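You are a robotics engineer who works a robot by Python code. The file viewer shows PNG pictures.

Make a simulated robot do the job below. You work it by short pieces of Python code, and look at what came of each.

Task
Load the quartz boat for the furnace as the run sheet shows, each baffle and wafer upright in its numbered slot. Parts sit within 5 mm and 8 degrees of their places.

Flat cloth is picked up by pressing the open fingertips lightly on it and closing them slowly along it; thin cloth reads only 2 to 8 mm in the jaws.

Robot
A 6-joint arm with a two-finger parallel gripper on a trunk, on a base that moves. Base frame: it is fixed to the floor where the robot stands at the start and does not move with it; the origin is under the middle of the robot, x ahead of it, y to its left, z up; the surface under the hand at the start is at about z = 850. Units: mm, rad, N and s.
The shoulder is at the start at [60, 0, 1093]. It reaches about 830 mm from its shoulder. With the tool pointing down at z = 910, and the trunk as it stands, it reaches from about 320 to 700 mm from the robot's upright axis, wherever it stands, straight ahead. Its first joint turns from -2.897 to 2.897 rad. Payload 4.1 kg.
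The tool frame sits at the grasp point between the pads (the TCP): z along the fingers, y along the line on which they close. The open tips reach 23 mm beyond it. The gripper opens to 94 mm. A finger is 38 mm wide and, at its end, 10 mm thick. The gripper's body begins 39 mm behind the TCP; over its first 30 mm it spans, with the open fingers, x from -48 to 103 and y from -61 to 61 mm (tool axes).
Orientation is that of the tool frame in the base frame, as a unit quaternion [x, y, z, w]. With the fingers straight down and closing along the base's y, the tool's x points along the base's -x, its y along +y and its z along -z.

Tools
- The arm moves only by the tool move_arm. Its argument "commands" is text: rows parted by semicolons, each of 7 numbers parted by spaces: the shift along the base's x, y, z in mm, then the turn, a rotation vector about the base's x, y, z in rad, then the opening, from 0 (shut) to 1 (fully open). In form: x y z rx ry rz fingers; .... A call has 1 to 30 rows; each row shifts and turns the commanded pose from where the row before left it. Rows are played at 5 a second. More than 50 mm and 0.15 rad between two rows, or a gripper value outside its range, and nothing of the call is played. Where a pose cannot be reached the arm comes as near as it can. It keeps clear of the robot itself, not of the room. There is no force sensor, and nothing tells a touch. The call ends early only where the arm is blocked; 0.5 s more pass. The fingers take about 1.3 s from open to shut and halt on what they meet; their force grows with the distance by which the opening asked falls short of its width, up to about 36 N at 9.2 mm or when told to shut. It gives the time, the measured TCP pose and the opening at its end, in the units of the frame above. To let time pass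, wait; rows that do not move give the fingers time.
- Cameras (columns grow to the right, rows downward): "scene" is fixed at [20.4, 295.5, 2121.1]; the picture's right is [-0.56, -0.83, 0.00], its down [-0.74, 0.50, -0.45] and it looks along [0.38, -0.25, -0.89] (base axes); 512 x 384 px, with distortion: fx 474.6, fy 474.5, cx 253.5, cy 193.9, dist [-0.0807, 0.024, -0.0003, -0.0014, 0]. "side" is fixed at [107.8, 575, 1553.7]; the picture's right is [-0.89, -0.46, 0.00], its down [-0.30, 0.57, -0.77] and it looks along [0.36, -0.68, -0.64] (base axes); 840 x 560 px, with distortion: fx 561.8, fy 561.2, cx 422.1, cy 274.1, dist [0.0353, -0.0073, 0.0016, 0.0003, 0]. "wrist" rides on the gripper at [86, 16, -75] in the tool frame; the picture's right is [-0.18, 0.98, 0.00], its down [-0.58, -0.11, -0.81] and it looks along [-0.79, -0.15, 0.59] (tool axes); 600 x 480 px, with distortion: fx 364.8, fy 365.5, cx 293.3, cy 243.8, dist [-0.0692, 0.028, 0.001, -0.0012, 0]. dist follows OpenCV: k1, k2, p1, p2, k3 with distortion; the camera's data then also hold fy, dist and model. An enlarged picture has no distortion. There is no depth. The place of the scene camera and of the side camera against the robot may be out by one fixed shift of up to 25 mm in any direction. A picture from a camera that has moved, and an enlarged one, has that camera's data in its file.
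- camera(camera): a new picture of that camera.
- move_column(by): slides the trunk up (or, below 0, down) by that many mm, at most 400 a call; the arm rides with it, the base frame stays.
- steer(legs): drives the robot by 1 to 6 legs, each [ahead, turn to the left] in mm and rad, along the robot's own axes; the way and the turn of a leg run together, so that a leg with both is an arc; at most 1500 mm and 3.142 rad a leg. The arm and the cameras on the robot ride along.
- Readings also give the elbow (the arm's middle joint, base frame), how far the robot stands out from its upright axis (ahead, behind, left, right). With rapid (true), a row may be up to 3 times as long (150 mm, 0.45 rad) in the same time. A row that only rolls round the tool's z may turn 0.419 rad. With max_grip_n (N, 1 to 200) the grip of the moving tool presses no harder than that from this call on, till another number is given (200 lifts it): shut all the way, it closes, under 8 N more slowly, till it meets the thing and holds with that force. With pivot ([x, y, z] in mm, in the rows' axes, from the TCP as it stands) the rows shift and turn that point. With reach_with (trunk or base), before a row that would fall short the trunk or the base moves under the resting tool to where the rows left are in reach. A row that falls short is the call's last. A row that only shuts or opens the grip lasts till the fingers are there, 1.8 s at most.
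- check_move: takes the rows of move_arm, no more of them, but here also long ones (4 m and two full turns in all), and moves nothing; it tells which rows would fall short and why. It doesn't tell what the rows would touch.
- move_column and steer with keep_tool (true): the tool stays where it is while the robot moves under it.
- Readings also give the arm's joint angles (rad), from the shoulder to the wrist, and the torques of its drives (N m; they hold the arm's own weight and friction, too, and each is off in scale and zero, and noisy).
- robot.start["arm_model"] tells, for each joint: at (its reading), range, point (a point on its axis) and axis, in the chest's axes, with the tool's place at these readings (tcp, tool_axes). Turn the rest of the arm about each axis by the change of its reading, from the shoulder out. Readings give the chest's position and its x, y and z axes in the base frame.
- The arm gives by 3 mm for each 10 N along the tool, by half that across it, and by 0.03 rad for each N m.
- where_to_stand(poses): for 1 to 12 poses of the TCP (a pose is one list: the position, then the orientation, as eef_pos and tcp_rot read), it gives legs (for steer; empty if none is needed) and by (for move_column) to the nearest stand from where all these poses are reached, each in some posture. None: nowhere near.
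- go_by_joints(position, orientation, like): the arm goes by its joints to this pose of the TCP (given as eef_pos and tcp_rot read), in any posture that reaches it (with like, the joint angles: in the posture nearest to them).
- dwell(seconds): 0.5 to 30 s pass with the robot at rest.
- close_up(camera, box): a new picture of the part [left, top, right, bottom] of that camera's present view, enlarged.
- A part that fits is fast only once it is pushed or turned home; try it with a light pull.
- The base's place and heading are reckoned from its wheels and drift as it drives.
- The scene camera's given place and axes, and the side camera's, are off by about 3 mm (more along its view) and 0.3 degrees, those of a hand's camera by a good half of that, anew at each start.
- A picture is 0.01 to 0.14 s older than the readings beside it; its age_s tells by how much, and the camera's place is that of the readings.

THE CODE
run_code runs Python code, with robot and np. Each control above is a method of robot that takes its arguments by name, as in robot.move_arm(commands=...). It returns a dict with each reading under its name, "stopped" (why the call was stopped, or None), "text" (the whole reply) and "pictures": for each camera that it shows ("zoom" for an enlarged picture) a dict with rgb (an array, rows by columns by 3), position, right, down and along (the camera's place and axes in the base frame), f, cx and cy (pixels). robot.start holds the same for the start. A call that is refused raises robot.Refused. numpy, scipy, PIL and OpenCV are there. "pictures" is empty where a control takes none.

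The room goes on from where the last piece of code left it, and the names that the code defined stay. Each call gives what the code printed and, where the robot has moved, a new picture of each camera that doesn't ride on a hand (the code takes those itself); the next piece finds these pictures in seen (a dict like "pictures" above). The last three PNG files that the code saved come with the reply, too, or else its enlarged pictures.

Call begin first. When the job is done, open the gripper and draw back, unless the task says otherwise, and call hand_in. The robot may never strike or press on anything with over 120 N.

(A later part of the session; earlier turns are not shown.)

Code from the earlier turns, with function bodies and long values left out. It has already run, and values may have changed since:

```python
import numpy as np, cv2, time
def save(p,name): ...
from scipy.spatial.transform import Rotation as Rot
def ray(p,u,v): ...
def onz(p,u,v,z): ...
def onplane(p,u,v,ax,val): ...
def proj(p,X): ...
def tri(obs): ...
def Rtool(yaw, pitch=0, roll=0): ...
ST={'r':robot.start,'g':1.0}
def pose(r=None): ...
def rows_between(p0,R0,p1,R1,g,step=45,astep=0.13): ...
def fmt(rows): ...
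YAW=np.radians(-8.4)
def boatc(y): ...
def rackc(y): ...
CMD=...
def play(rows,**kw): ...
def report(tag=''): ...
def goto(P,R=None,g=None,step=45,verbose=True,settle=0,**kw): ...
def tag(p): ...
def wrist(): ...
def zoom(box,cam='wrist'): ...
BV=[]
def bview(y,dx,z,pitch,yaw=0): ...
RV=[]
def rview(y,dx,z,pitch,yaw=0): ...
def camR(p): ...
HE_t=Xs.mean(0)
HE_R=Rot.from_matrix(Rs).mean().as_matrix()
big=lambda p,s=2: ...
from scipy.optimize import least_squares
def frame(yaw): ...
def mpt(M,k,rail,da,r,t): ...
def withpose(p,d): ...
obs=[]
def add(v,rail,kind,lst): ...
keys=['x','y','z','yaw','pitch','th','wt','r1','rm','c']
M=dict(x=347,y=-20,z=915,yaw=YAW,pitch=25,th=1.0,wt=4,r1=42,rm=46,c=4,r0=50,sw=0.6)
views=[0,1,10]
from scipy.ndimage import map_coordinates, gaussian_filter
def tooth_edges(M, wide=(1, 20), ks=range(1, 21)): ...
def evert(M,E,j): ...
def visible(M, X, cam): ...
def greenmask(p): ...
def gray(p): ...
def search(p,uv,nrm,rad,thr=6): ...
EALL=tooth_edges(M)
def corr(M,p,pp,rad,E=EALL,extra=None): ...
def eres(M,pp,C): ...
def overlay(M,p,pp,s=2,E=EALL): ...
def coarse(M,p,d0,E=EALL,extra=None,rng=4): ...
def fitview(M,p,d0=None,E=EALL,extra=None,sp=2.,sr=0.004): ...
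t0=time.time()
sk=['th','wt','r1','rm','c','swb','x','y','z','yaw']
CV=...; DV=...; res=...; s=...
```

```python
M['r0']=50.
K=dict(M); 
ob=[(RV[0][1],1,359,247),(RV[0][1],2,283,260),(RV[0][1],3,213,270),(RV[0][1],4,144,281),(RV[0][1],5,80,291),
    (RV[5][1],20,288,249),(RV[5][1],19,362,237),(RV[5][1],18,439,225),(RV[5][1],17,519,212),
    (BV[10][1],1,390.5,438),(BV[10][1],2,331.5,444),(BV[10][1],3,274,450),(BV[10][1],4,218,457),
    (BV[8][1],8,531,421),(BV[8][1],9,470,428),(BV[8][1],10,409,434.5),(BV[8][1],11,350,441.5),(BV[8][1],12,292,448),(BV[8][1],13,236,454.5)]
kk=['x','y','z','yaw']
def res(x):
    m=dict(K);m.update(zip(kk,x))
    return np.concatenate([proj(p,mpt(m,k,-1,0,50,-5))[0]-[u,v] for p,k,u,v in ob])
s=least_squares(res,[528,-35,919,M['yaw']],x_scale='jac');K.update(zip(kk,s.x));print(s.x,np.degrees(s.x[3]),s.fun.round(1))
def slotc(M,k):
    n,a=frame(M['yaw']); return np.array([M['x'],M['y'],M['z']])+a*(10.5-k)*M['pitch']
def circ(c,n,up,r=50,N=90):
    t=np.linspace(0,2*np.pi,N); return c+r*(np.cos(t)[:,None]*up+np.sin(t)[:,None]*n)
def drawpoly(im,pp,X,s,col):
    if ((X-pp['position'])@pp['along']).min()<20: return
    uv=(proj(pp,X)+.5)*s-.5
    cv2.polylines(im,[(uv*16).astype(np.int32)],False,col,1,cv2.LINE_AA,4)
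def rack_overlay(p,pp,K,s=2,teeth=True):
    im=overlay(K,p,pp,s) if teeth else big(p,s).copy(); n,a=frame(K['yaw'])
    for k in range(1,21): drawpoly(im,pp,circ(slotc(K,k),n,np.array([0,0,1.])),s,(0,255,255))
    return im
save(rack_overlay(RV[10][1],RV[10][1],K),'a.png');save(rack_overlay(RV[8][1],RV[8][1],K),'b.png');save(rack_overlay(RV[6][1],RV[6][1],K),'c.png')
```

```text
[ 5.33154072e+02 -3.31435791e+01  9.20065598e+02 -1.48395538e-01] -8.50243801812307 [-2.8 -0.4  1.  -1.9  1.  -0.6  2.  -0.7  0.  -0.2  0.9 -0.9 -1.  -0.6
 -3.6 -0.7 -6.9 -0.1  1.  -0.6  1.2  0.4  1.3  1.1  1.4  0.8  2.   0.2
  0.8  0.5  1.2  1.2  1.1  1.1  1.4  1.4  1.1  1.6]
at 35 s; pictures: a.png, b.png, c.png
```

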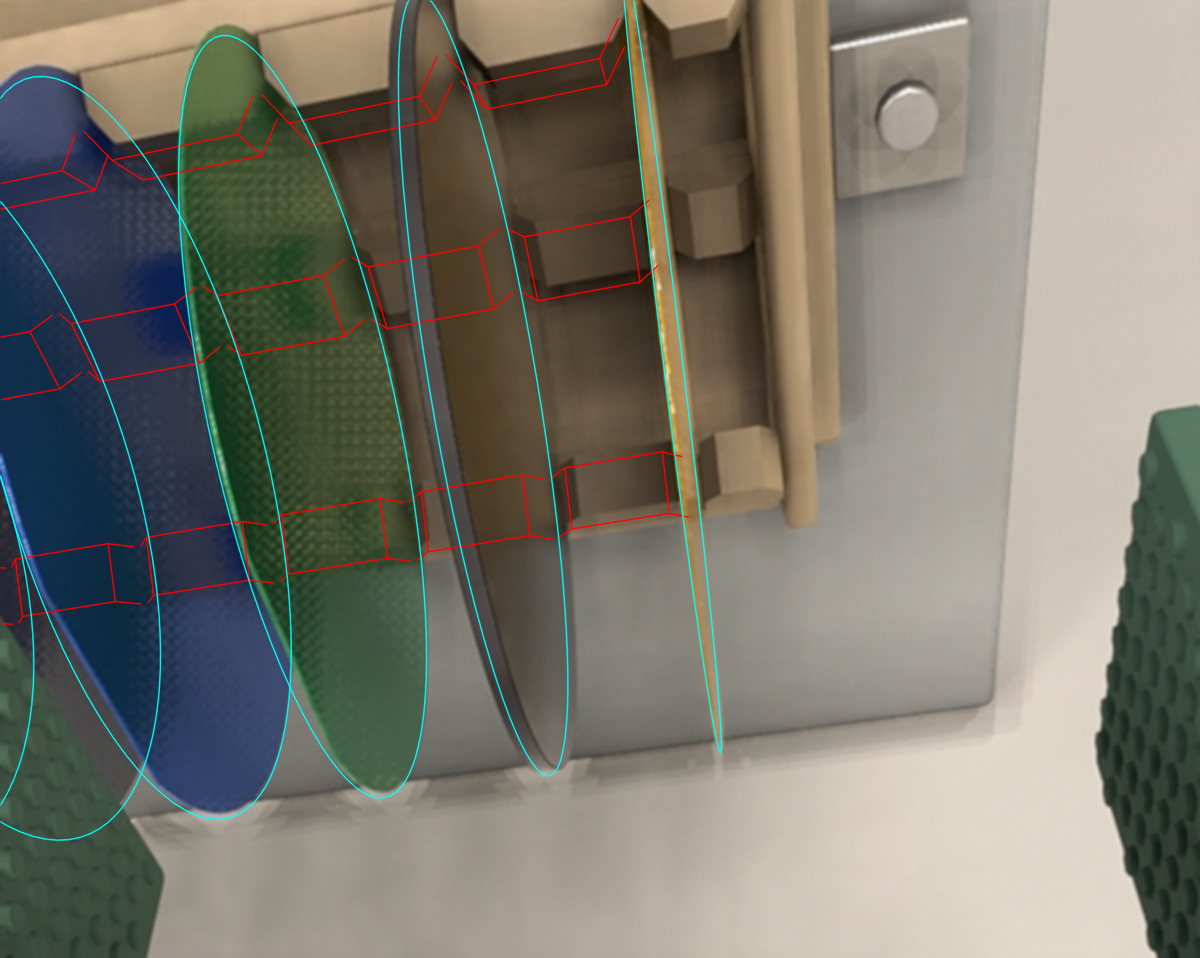

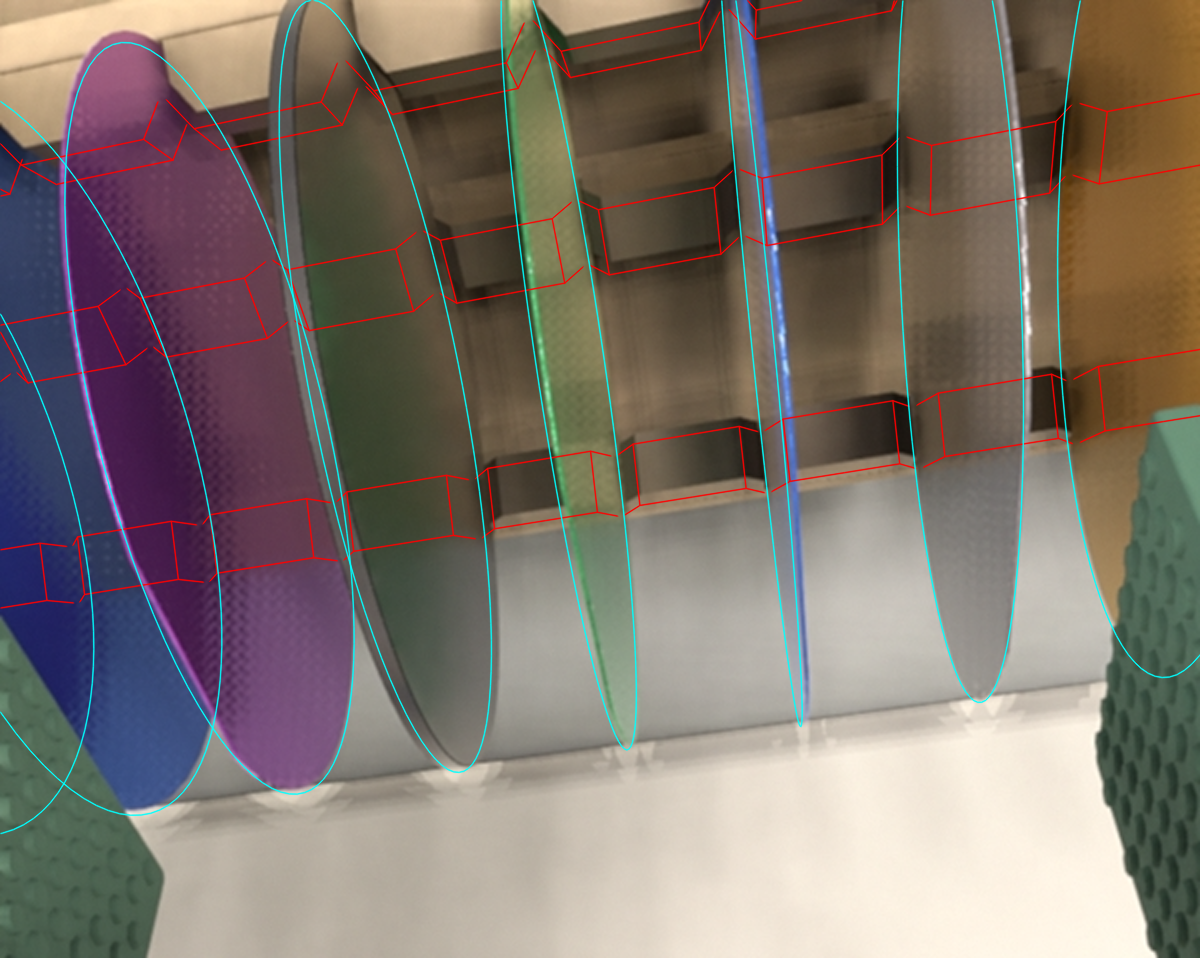

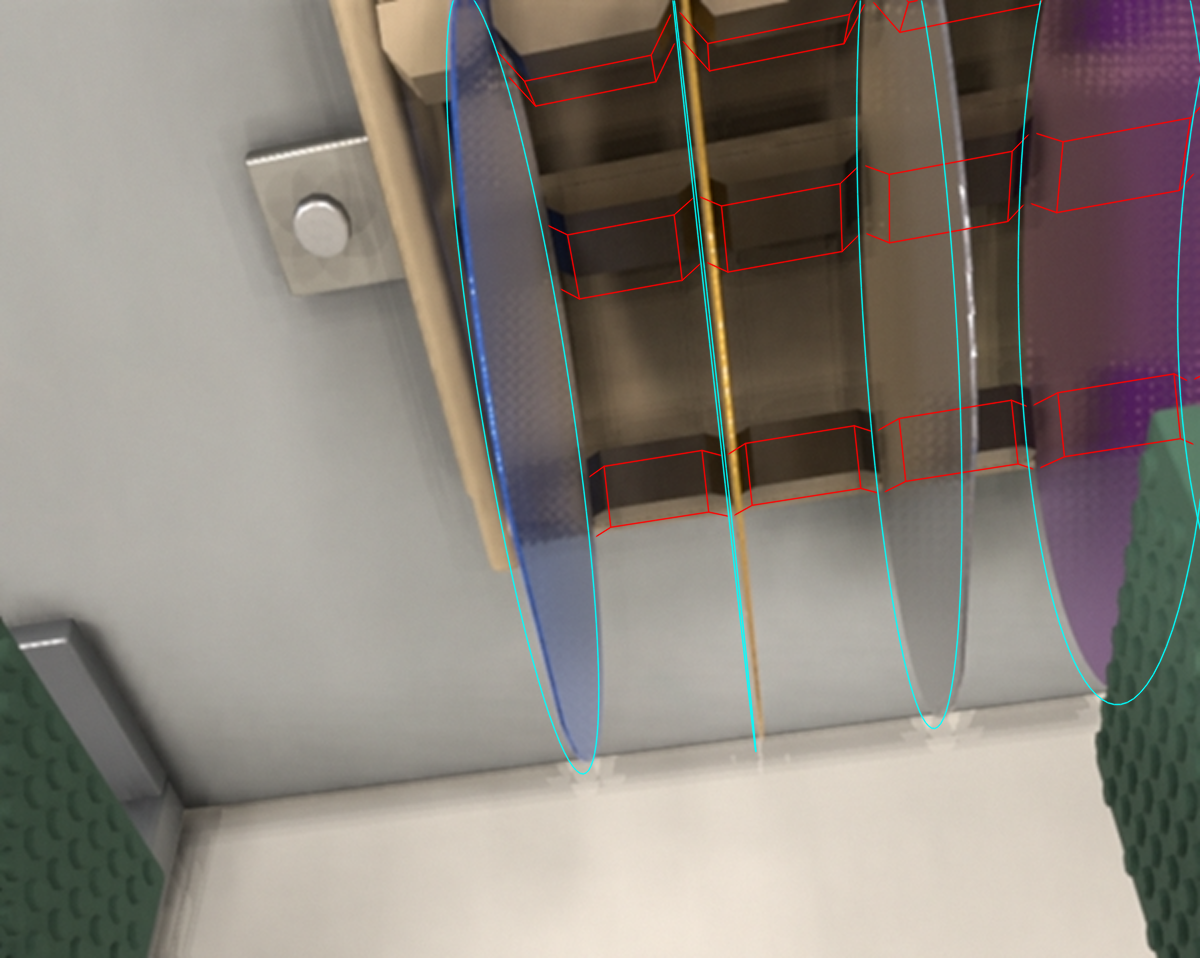

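```python
INRACK=set(range(1,21)); INBOAT=set()
def discmask(p,pp,Mx,ks,dil=9):
    m=np.zeros(p['rgb'].shape[:2],np.uint8); n,a=frame(Mx['yaw'])
    for k in ks:
        X=circ(slotc(Mx,k),n,np.array([0,0,1.]),51)
        if ((X-pp['position'])@pp['along']).min()<20: continue
        uv=proj(pp,X)
        if np.abs(uv).max()<1e4: cv2.fillPoly(m,[uv.astype(np.int32)],1)
    return cv2.dilate(m,np.ones((dil,dil),np.uint8))>0
ERK=tooth_edges(K,wide=(2,11))
K['z']=M['z'];K['x']-=1.0
DR=[];CR=[];RM=[]
for w,z in RV:
    mk=discmask(z,z,K,INRACK,13);RM.append(mk)
    d,C,e=fitview(K,z,E=ERK,extra=mk,sp=1.,sr=0.0015);DR.append(d);CR.append(C);print(d[:3].round(1),(d[3:]*1e3).round(1),len(C[0]),round(e,2))
sk=['x','y','z','yaw']
for it in range(2):
    def res(x):
        m=dict(K);m.update(zip(sk,x));o=[]
        for i,(w,z) in enumerate(RV):
            d=x[len(sk)+6*i:len(sk)+6*i+6]; o+=[eres(m,withpose(z,d),CR[i])/0.7,d[:3]/0.7,d[3:]/0.0012]
        return np.concatenate(o)
    s=least_squares(res,np.r_[[K[k] for k in sk],np.ravel(DR)],loss='soft_l1',x_scale='jac')
    K.update(zip(sk,s.x));DR=list(s.x[len(sk):].reshape(-1,6))
    CR=[corr(K,z,withpose(z,d),2,ERK,mk) for (w,z),d,mk in zip(RV,DR,RM)]
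print(s.x[:4],np.degrees(K['yaw']))
for d in DR: print(d[:3].round(1),(d[3:]*1e3).round(1))
save(rack_overlay(RV[10][1],withpose(RV[10][1],DR[10]),K),'a.png');save(rack_overlay(RV[5][1],withpose(RV[5][1],DR[5]),K),'b.png')
```

```text
[ 0.1 -0.5 -1.5] [-0.8  0.2  0.8] 25 0.17
[-0.5 -0.4 -1.9] [-0.6  0.3  1. ] 42 0.12
[ 0.1 -0.4 -0.3] [-1.3  1.2  3.7] 39 0.31
[ 1.5 -1.   0.6] [-0.7  1.3  3. ] 57 0.39
[0.8 0.7 0.1] [0.  1.6 2.2] 45 0.4
[ 0.3 -0.3 -1.3] [-0.6  1.7  2.1] 37 0.24
[1.6 1.3 0.2] [-0.6 -0.1  0.1] 28 0.28
[ 0.4 -0.3 -0.3] [-0.4  0.8  3.3] 45 0.4
[-0.  -0.6 -0. ] [-1.6 -0.3  2.8] 48 0.16
[ 0.6 -2.2 -0.6] [-2.8 -0.4  2.6] 54 0.19
[-0.1 -0.8  0.3] [-0.5 -0.3  2.1] 22 0.17
[ 5.31754207e+02 -3.28181617e+01  9.19259845e+02 -1.51839734e-01] -8.699775915761405
[ 0.3 -0.3 -0.8] [-0.2  0.2  0.1]
[-0.5 -0.1 -1.3] [ 0.2  0.5 -0.4]
[-0.2  0.5 -0.1] [0.2 0.5 0.4]
[ 0.8 -0.3  0.6] [-0.3  0.   0.2]
[-0.4  0.8  0.1] [ 0.8  0.4 -0.3]
[-0.8  0.2 -1. ] [0.1 1.5 0.3]
[0.4 1.7 0.7] [ 0.2 -0.4 -0.1]
[-0.3  0.3  0.1] [0.2 0.4 0.2]
[-0.3 -0.3  0.4] [-0.5 -0.2  0.2]
[ 0.8 -2.  -0.1] [-1.2 -0.3  0.1]
[ 0.3 -0.5  0.5] [-0.3 -0.6  0.1]
at 35 s; pictures: a.png, b.png
```

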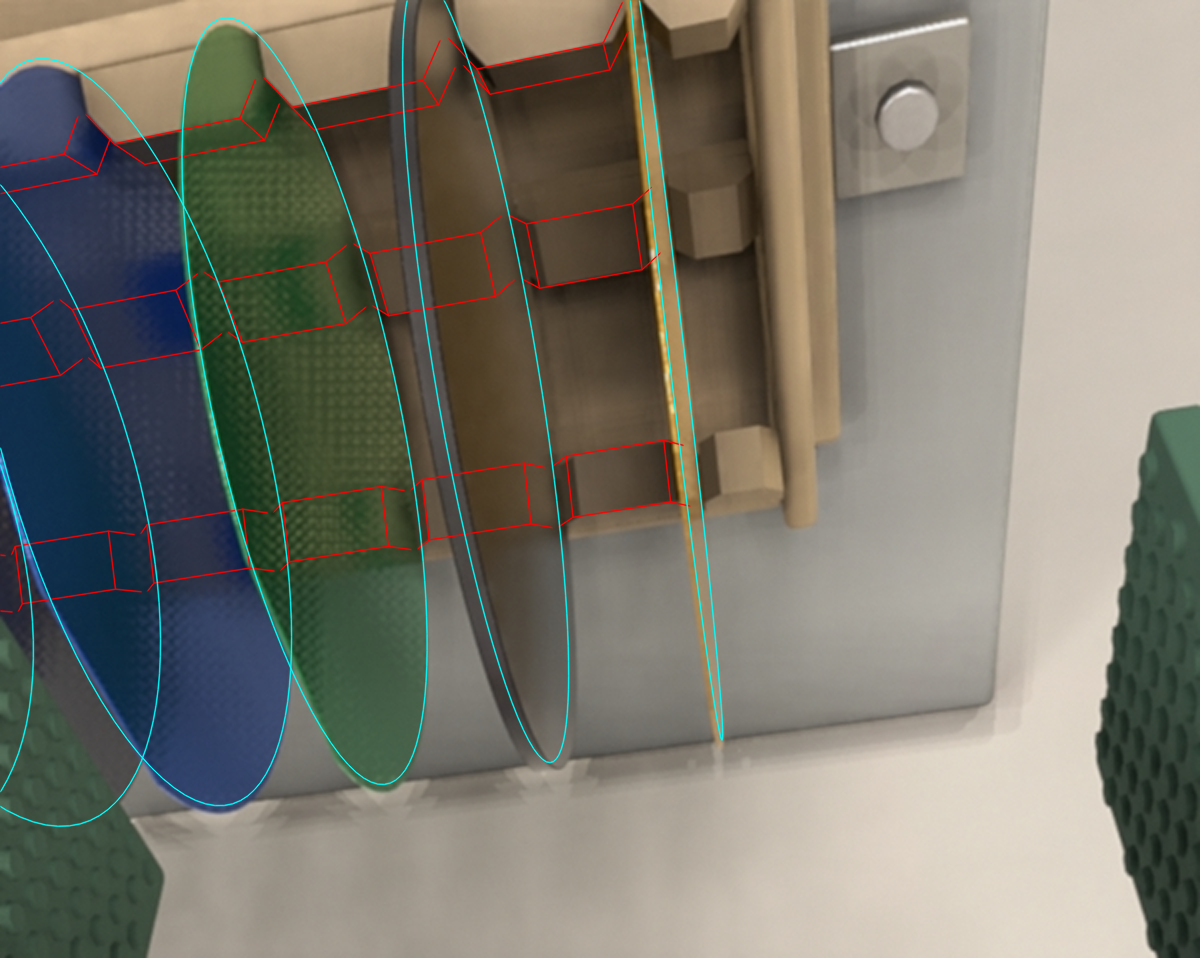

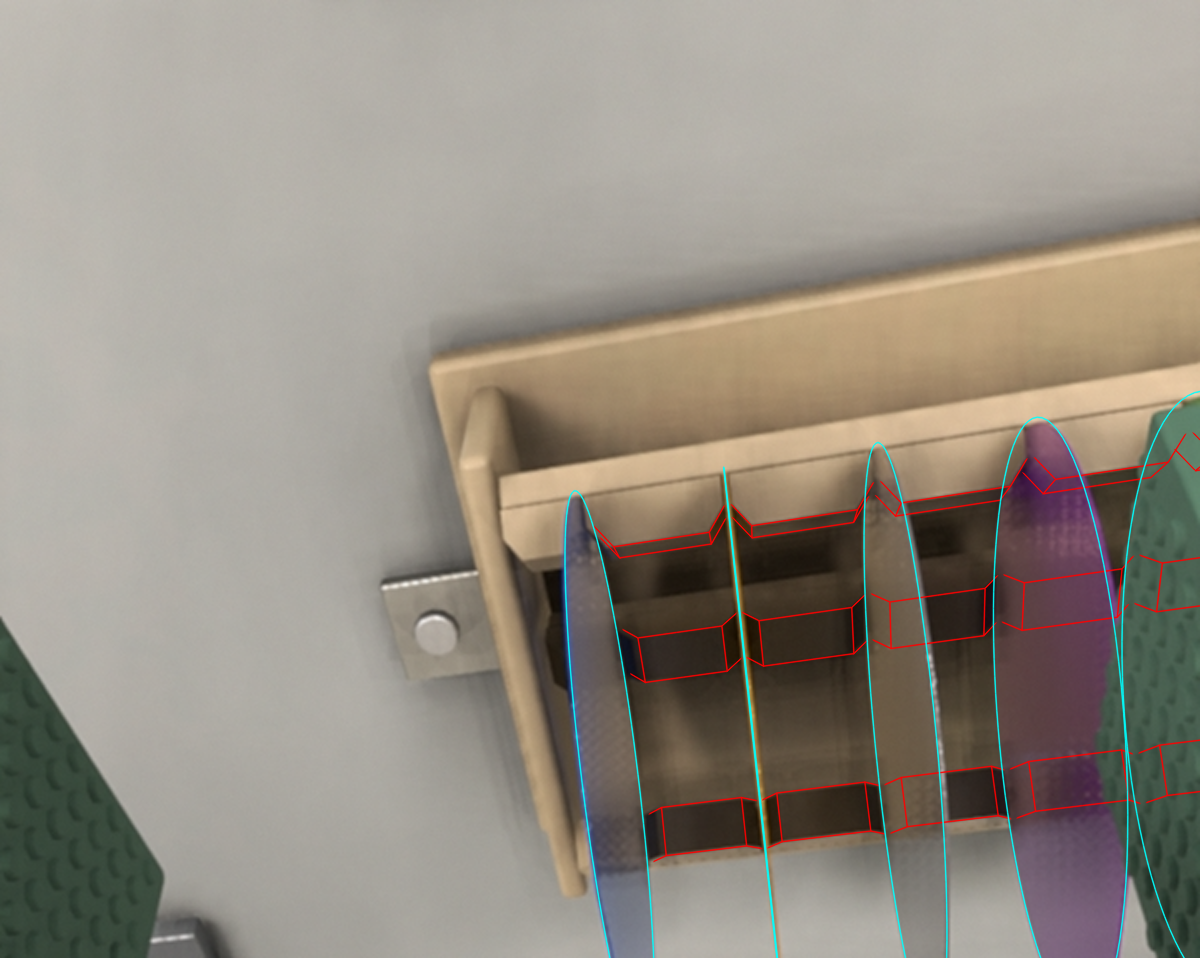

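```python
YAW=np.radians(-8.695); nx,ax=frame(YAW); UP=np.array([0,0,1.])
goto((slotc(K,3)+slotc(M,3))/2+UP*130,Rtool(YAW),settle=1)
def grip(g,**kw):
    ST['g']=g; r=play([[0,0,0,0,0,0,g]],**kw); return r
FG={}
for g in (1,0.5,0.12,0):
    r=grip(g); r=robot.dwell(seconds=0.5); ST['r']=r; print(g,r['width'],r['time'])
    FG[g]=(wrist(),zoom([200,60,400,220]),r['width'])
def toolcam(p):
    q={k:v for k,v in p.items() if k not in('mask','gray')}; q['position']=HE_t.copy(); q['right'],q['down'],q['along']=HE_R.T; return q
def fing_overlay(p,w,s=2):
    im=big(p,s).copy(); q=toolcam(p)
    for sg in (-1,1):
        y0=sg*w/2;y1=sg*(w/2+10)
        drawpoly(im,q,np.array([[19,y0,-30],[19,y0,23],[19,y1,23],[19,y1,-30]]),s,(255,0,0))
    return im
save(fing_overlay(FG[0][1],0),'a.png');save(fing_overlay(FG[0.12][0],FG[0.12][2]),'b.png');save(fing_overlay(FG[1][0],FG[1][2]),'c.png')
```

```text
at [ 469.9  166.2 1048. ] err [ 1.1  0.  -1.1] rot [ 4. -4.  4.] w 93.9 t 35.7 chz 1092.3
1 93.9 36.4
0.5 47.3 38.1
0.12 11.4 39.6
0 0.0 41.0
at 41 s; pictures: scene, side, a.png, b.png, c.png
```

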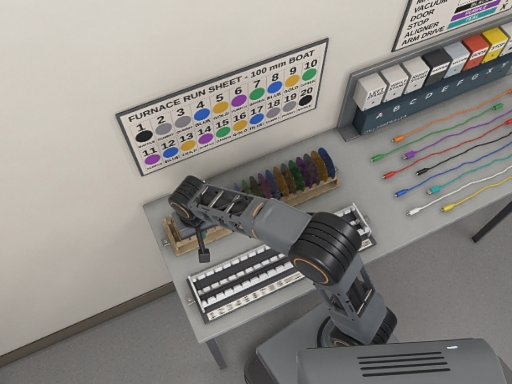

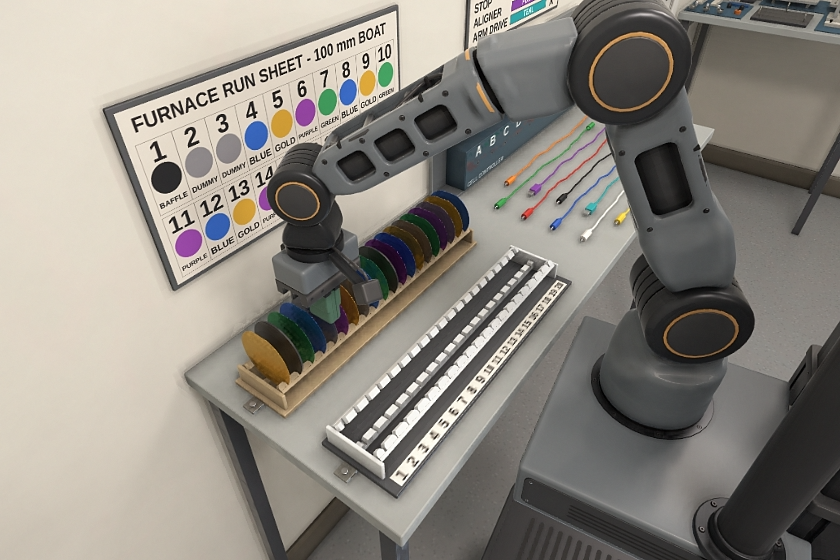

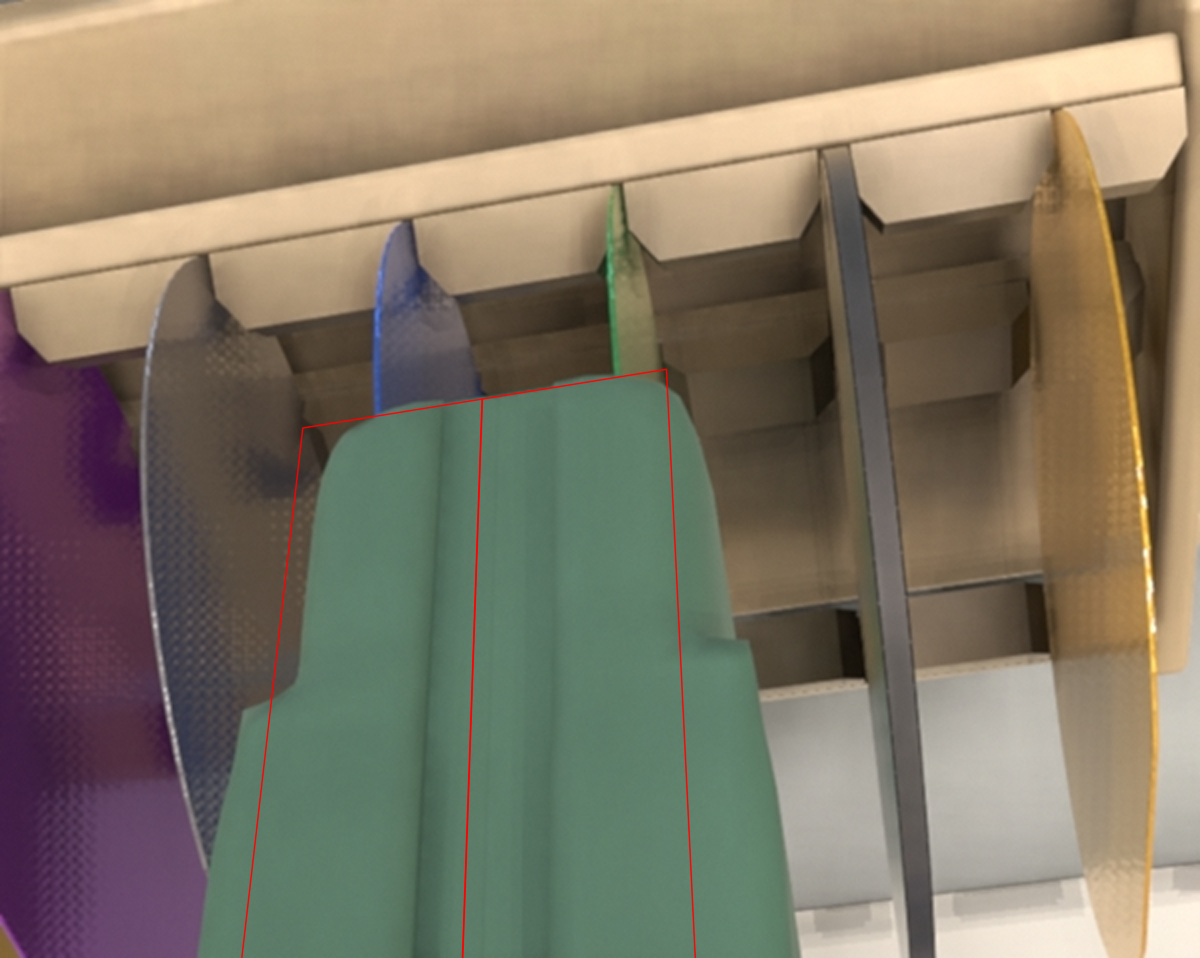

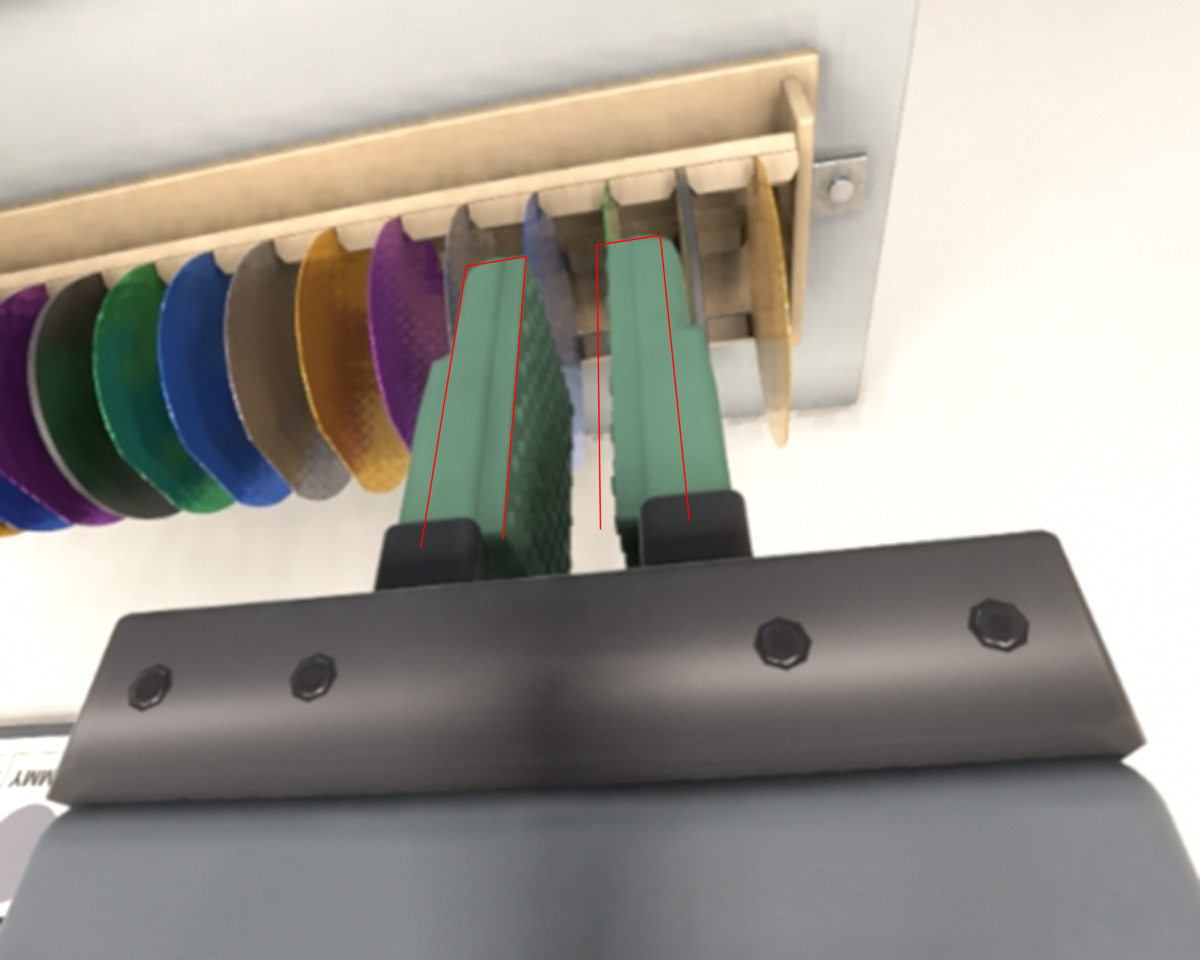

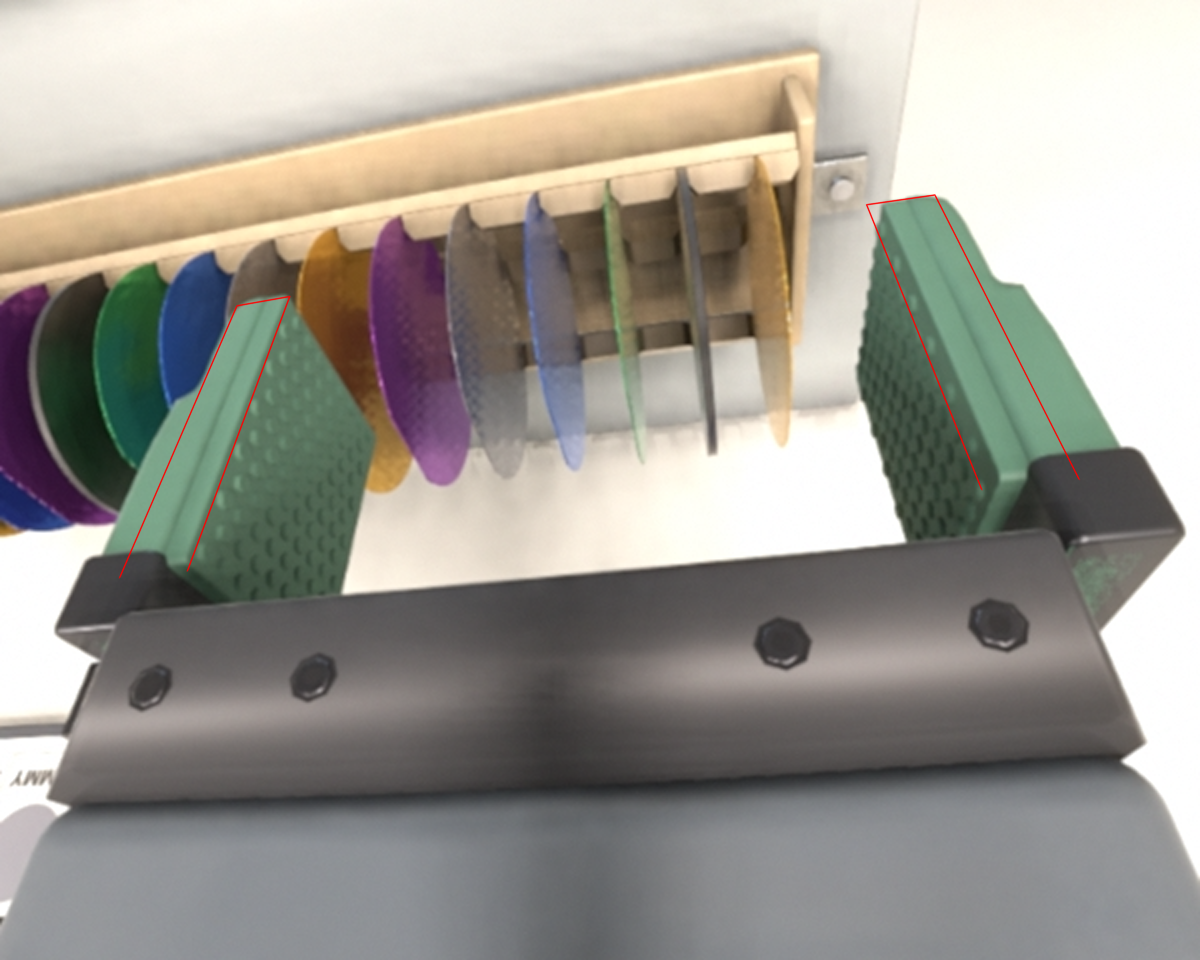

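```python
def bp(p,u,v,x=19): return onplane(toolcam(p),(u+.5)/2-.5,(v+.5)/2-.5,0,x)
for name,p,prs in [('shut',FG[0][1],[((243,711),(749,642)),((440,420),(555,400)),((416,950),(552,935)),((297,685),(733,632))]),
                   ('11',FG[0.12][0],[((433,362),(703,326)),((388,523),(739,491))]),
                   ('open',FG[1][0],[((172,403),(1023,285)),((88,559),(1140,449))]),
                   ('screws',FG[1][0],[((150,686),(998,625)),((313,677),(782,643))])]:
    for a_,b_ in prs:
        A,B=bp(p,*a_,x=19 if name!='screws' else 40),bp(p,*b_,x=19 if name!='screws' else 40);print(name,A.round(2),B.round(2),'mid',((A+B)/2).round(2))
```

```text
shut [ 19.   -11.37   1.19] [19.   13.26  1.02] mid [19.    0.95  1.1 ]
shut [19.   -2.26 21.71] [19.    4.01 21.84] mid [19.    0.87 21.78]
shut [ 19.    -2.06 -15.4 ] [ 19.     3.92 -15.49] mid [ 19.     0.93 -15.44]
shut [19.   -8.75  2.49] [19.   12.55  1.85] mid [19.    1.9   2.17]
11 [ 19.   -18.33   1.4 ] [19.   20.22  0.97] mid [19.    0.95  1.18]
11 [ 19.   -20.46 -26.02] [ 19.    21.6  -26.85] mid [ 19.     0.57 -26.44]
open [ 19.   -61.02   1.03] [19.   61.88  0.82] mid [19.    0.43  0.93]
open [ 19.   -63.27 -26.6 ] [ 19.    64.4  -26.99] mid [ 19.     0.56 -26.8 ]
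screws [ 40.   -26.83 -54.3 ] [ 40.    35.55 -54.54] mid [ 40.     4.36 -54.42]
screws [ 40.   -12.68 -54.43] [ 40.    21.54 -54.49] mid [ 40.     4.43 -54.46]
at 41 s; pictures: none, as the robot has not moved
```

```python
HE_t=np.array([86.3,15.9,-75.])
GZ=46.0   # TCP above the model centre when gripping
GOPEN=0.115
grip(GOPEN)
goto(slotc(K,2)+UP*120,Rtool(YAW))
goto(slotc(K,2)+UP*85,Rtool(YAW),settle=2)
w=wrist();z=zoom([150,0,450,240])
def tcp_from(pp):
    Rt=camR(pp)@HE_R.T; return pp['position']-Rt@HE_t,Rt
def inslot(Mx,k,P): 
    n,a=frame(Mx['yaw']); d=P-slotc(Mx,k); return np.array([d@n,d@a,d[2]])
def rotin(Rt):
    v=Rot.from_matrix(Rt@Rtool(YAW).T).as_rotvec(); return np.array([v@nx,v@ax,v[2]])
pt,Rt=tcp_from(z);print('by camera reading',inslot(K,2,pt).round(2),(rotin(Rt)*1e3).round(1))
d,C,e=fitview(K,z,E=ERK,extra=discmask(z,z,K,INRACK,13),sp=1.,sr=0.0012);pp=withpose(z,d)
pt,Rt=tcp_from(pp);print('by teeth',inslot(K,2,pt).round(2),(rotin(Rt)*1e3).round(1),len(C[0]),e)
save(rack_overlay(z,pp,K),'a.png');save(w,'b.png')
```

```text
at [ 565.9  176.3 1037.3] err [ 2.  -0.9 -2. ] rot [ 0. -0.  4.] w 11.0 t 42.8 chz 1092.3
 at [ 564.7  179.1 1002.6] err [ 0.8  1.9 -1.7] rot [ 2. -2.  4.] w 11.0 t 43.6 chz 1092.3
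by camera reading [-0.73  2.46 84.35] [ 1.6 -2.7  4.3]
by teeth [-0.22  1.42 84.  ] [ 1.2 -2.8  4.5] 27 0.2833371797928516
at 44 s; pictures: scene, side, a.png, b.png
```

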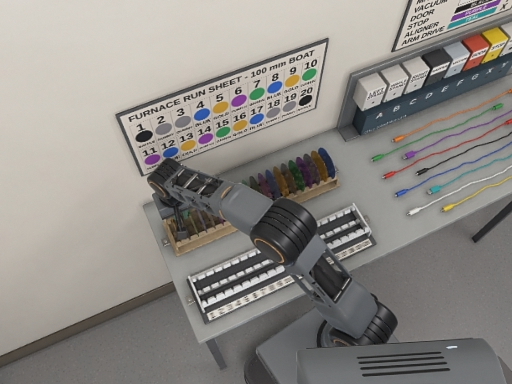

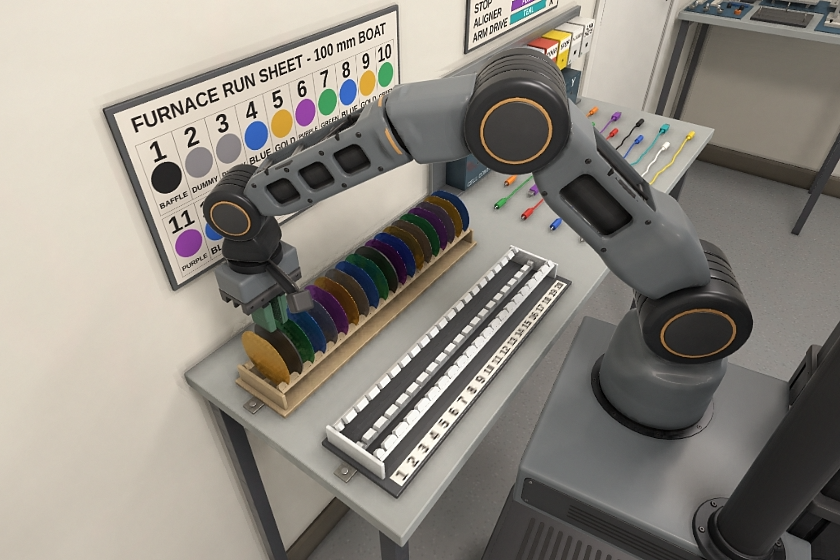

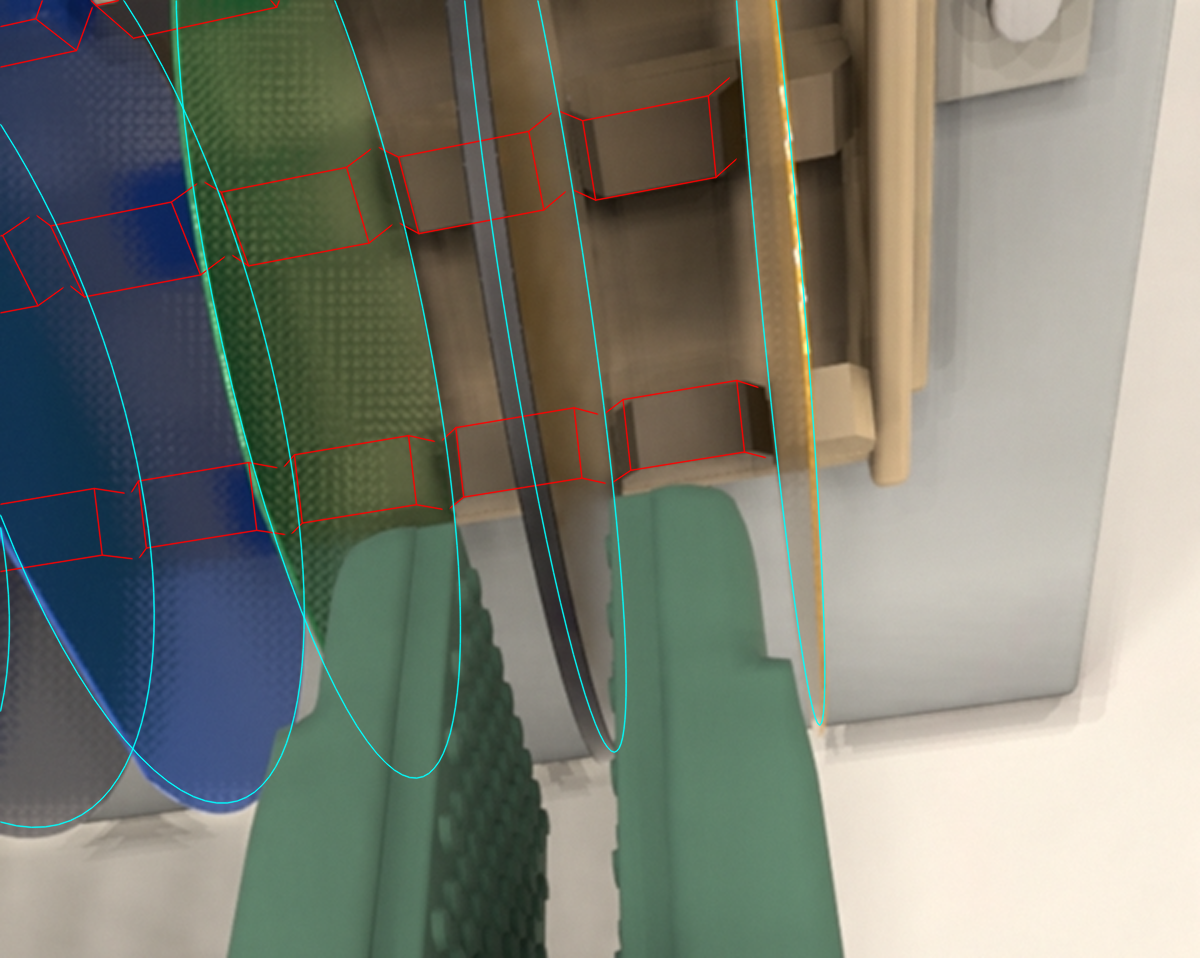

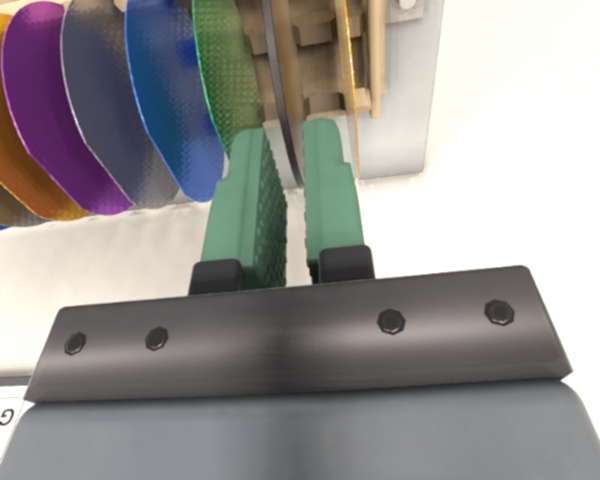

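```python
CZ=1.0  # seated disc centre above model centre
def colimg(p):
    if 'col' not in p: p['col']=np.stack([gaussian_filter(p['rgb'][...,i].astype(float),0.6) for i in range(3)],-1)
    return p['col']
def fingermask(p,w):
    q=toolcam(p); m=np.zeros(p['rgb'].shape[:2],np.uint8)
    for sg in (-1,1):
        P=[[x,sg*(w/2+y),z] for x in (-20,20.5) for y,z in ((-1,24),(10.5,24),(14,2),(16,-40),(-1,-40))]
        cv2.fillConvexPoly(m,cv2.convexHull(proj(q,P).astype(np.int32)),1)
    return cv2.dilate(m,np.ones((7,7),np.uint8))>0
TT=np.radians(np.arange(0,360,1.5))
def discpts(q,tt,face):
    # q: cx,cy,cz,rx,rz in the tool frame ; face: y offset
    P=np.stack([50*np.sin(tt),np.zeros_like(tt)+face,50*np.cos(tt)],1)
    return P@Rot.from_rotvec([q[3],0,q[4]]).as_matrix().T+q[:3]
def fitdisc(p,q0,th,w,sig=(1,2,1,0.012,0.006),rng=3.,show=None):
    cam=toolcam(p); fm=fingermask(p,w); H,W=fm.shape; col=colimg(p); q0=np.array(q0,float)
    def arcs(q):
        c=discpts(q,TT,0); near=((c-q[:3])*(HE_t-c)).sum(1)>0
        ang=np.abs(((c-q[:3])/50*(HE_t-c)).sum(1))/np.linalg.norm(HE_t-c,axis=1)
        flat=np.abs(TT-np.pi)<np.radians(24)
        ok=(ang>0.25)&~flat
        tt=[TT[ok]];fc=[np.where(near,-th/2,th/2)[ok]]
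        if th>2: tt.append(TT[ok&near]);fc.append(np.full((ok&near).sum(),th/2))
        tt=np.concatenate(tt);fc=np.concatenate(fc)
        uv=proj(cam,discpts(q,tt,fc)); ok=(uv[:,0]>8)&(uv[:,0]<W-8)&(uv[:,1]>4)&(uv[:,1]<H-8)
        tt,fc,uv=tt[ok],fc[ok],uv[ok]; ok=~fm[uv[:,1].astype(int),uv[:,0].astype(int)]
        tt,fc,uv=tt[ok],fc[ok],uv[ok]; d=proj(cam,discpts(q,tt+0.01,fc))-uv; d/=np.linalg.norm(d,axis=1)[:,None]
        return tt,fc,uv,np.stack([-d[:,1],d[:,0]],1)
    def gmag(P,nrm):
        o=0
        for i in range(3):
            a_=P+nrm*0.9;b_=P-nrm*0.9
            o=o+(map_coordinates(col[...,i],[a_[...,1],a_[...,0]],order=1,mode='nearest')-map_coordinates(col[...,i],[b_[...,1],b_[...,0]],order=1,mode='nearest'))**2
        return np.sqrt(o)
    tt,fc,uv,nrm=arcs(q0); best=(-1,None)
    for dy in np.arange(-rng,rng+.01,0.15):
        for rx in np.arange(-0.024,0.0241,0.004):
          for rz in (-0.005,0,0.005):
            q=q0+[0,dy,0,rx,rz]; sc=np.sqrt(np.minimum(gmag(proj(cam,discpts(q,tt,fc)),nrm),30)).mean()
            if sc>best[0]: best=(sc,q)
    q=best[1]
    for rad in (2.5,1.5):
        tt,fc,uv,nrm=arcs(q); ts=np.arange(-rad,rad+.01,0.125)
        g=gmag(uv[:,None]+nrm[:,None]*ts[None,:,None],nrm[:,None]); i=(np.minimum(g,60)**0.5*np.exp(-0.5*(ts/(1.5*rad))**2)+1e-3*g).argmax(1)
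        ok=(i>0)&(i<len(ts)-1)&(g[np.arange(len(i)),i]>5); tg=uv+nrm*ts[i][:,None]
        f=lambda x:((proj(cam,discpts(x,tt[ok],fc[ok]))-tg[ok])*nrm[ok]).sum(1)
        q=least_squares(lambda x:np.r_[f(x)/1.0,(x-q0)/np.array(sig)],q,loss='soft_l1',x_scale=np.array(sig)).x
    e=np.median(np.abs(f(q)))
    if show:
        im=big(p,2).copy()
        for u in proj(cam,discpts(q,tt,fc)): cv2.circle(im,tuple(np.round((u+.5)*2-.5).astype(int)),1,(255,0,0),-1)
        save(im,show)
    return q,(int(ok.sum()),len(ok),round(e,2),round(best[0],2))
def disc_in_tool(Mx,k,pt,Rt):
    c=Rt.T@(slotc(Mx,k)+UP*CZ-pt); nn=Rt.T@ax
    return np.r_[c,nn[2],-nn[0]]
q0=disc_in_tool(K,2,pt,Rt);q,inf=fitdisc(z,q0,3,11);print(q0.round(4),q.round(4),inf)
goto(slotc(K,2)+UP*GZ-ax*1.4,step=15,settle=2)
z=zoom([150,0,450,240])
pt,Rt=tcp_from(z);print('by camera reading',inslot(K,2,pt).round(2),(rotin(Rt)*1e3).round(1))
q0=disc_in_tool(K,2,pt,Rt);q,inf=fitdisc(z,q0,3,11,show='a.png');print(q0.round(4),q.round(4),inf)
save(zoom([200,250,340,400],'side'),'b.png')
```

```text
[ 1.88000e-02 -1.52080e+00  8.29983e+01  1.20000e-03  4.50000e-03] [-1.92050e+00 -1.66970e+00  8.30823e+01  2.00000e-03  4.70000e-03] (84, 98, np.float64(0.36), np.float64(3.89))
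 at [562.4 176.4 963.9] err [-1.3  0.5 -1.4] rot [ 2. -2.  4.] w 11.0 t 44.7 chz 1092.3
by camera reading [-1.4  -1.3  44.36] [ 1.8 -2.8  2.8]
[-1.2832e+00  1.2161e+00  4.3363e+01  1.8000e-03  2.8000e-03] [-2.08650e+00  1.42300e-01  4.37125e+01 -1.40000e-03  5.90000e-03] (117, 119, np.float64(0.26), np.float64(4.59))
at 45 s; pictures: scene, side, a.png, b.png
```

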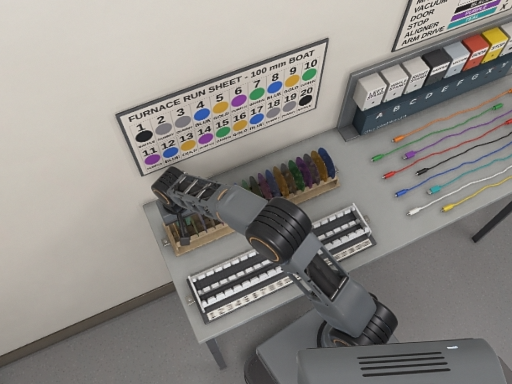

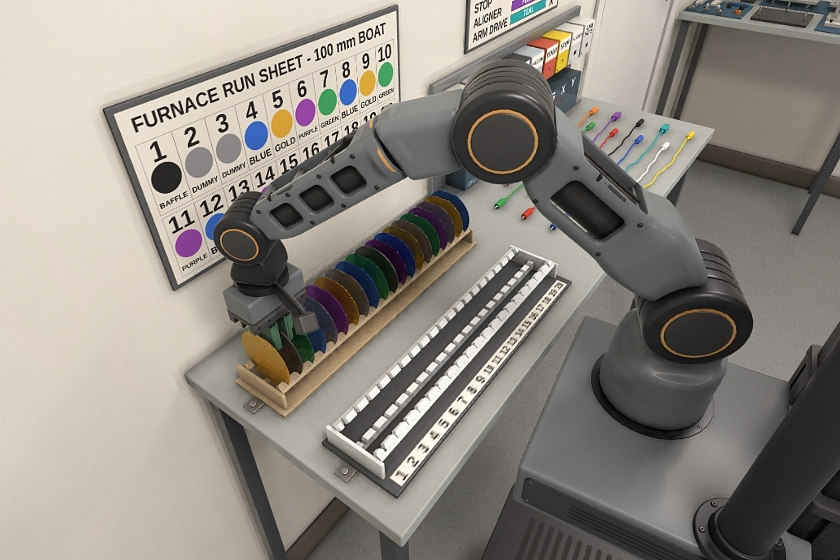

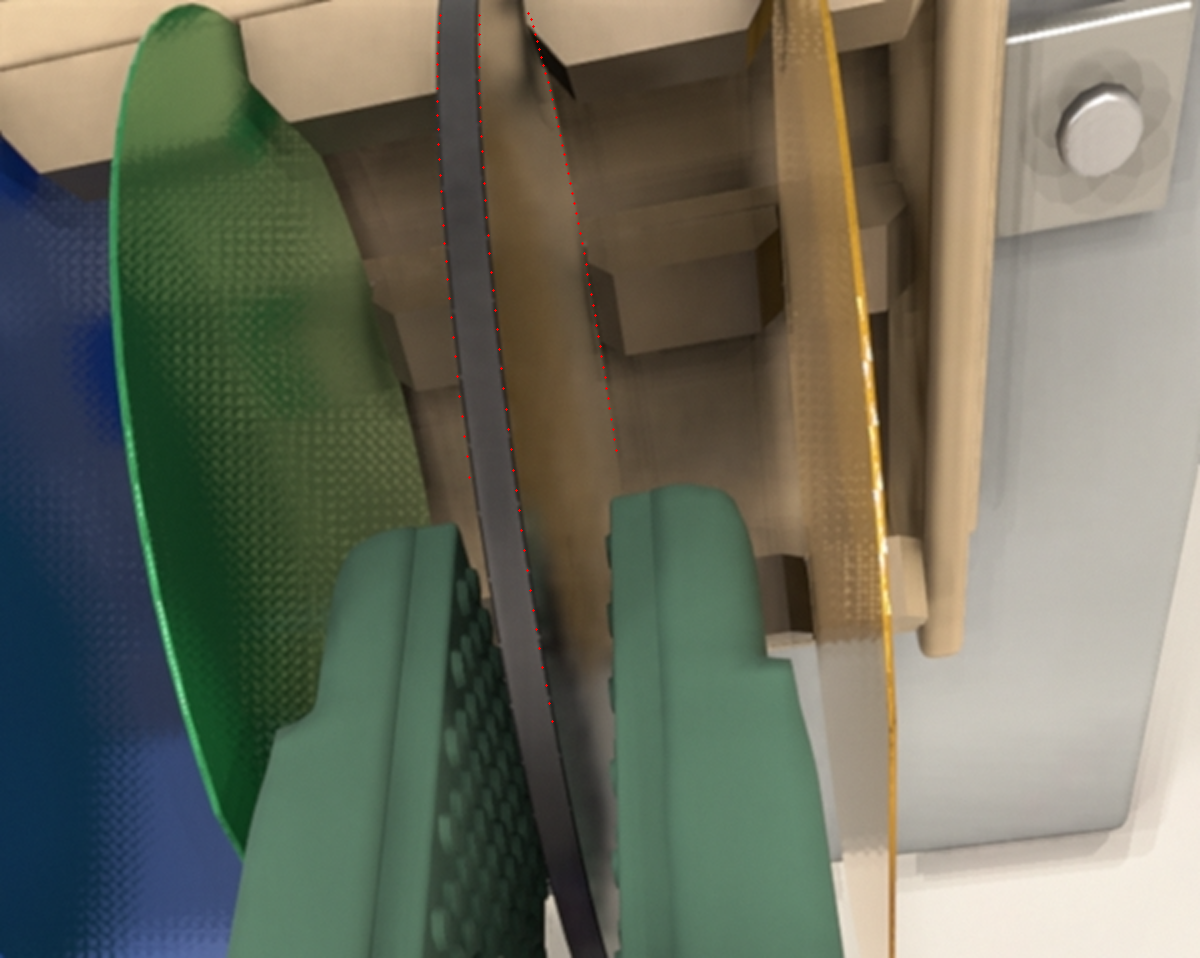

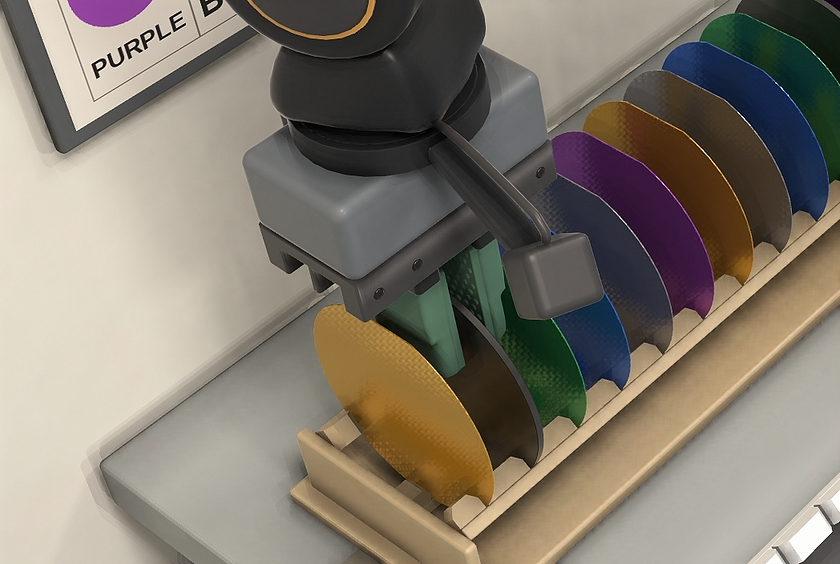

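```python
r=grip(0,max_grip_n=12); r=robot.dwell(seconds=0.5); ST['r']=r; report('closed'); print(r['text'])
z=zoom([150,0,450,240]); q1,inf=fitdisc(z,q,3,3);print(q1.round(4),inf)
P=CMD['p'].copy()
goto(P+UP*16,step=4)
z=zoom([150,0,450,240]); q2,inf=fitdisc(z,q,3,3,show='a.png');print(q2.round(4),inf)
save(zoom([200,250,340,400],'side'),'b.png')
```

```text
closed at [562.5 176.7 963.8] err [-1.2  0.8 -1.5] rot [ 2. -2.  4.] w 2.6 t 46.8 chz 1092.3
time: 46.8
eef_pos: [562.5, 176.7, 963.8]
tcp_rot: [0.074, 0.997, 0.001, 0.001]
width: 2.6
joint angles: [-0.337, 0.726, 0.0, 1.447, -0.002, 0.965, 0.485]
joint torques: [-0.33, -18.32, -0.02, -6.03, 0.18, 0.04, 0.02]
elbow: [282.0, 78.6, 1304.5]
trunk travel left (down, up): [-523.0, 67.0]
robot x, y, heading: [0.6, -3.6, 0.001]
stands out: [614.0, 255.0, 268.0, 268.0]
chest position: [0.5, -0.6, 1092.3]
chest axes: [[1.0, 0.0, 0.0], [0.0, 1.0, -0.0001], [0.0, 0.0001, 1.0]]
[-1.9980e+00 -1.6290e-01  4.3843e+01 -3.2000e-03  4.6000e-03] (105, 106, np.float64(0.26), np.float64(4.65))
 at [563.6 176.  981.2] err [-0.1  0.1 -0.1] rot [ 2. -2.  4.] w 2.6 t 48.0 chz 1092.3
[-2.11020e+00 -2.32700e-01  4.43862e+01 -4.70000e-03  4.70000e-03] (97, 106, np.float64(0.23), np.float64(4.0))
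at 48 s; pictures: scene, side, a.png, b.png
```

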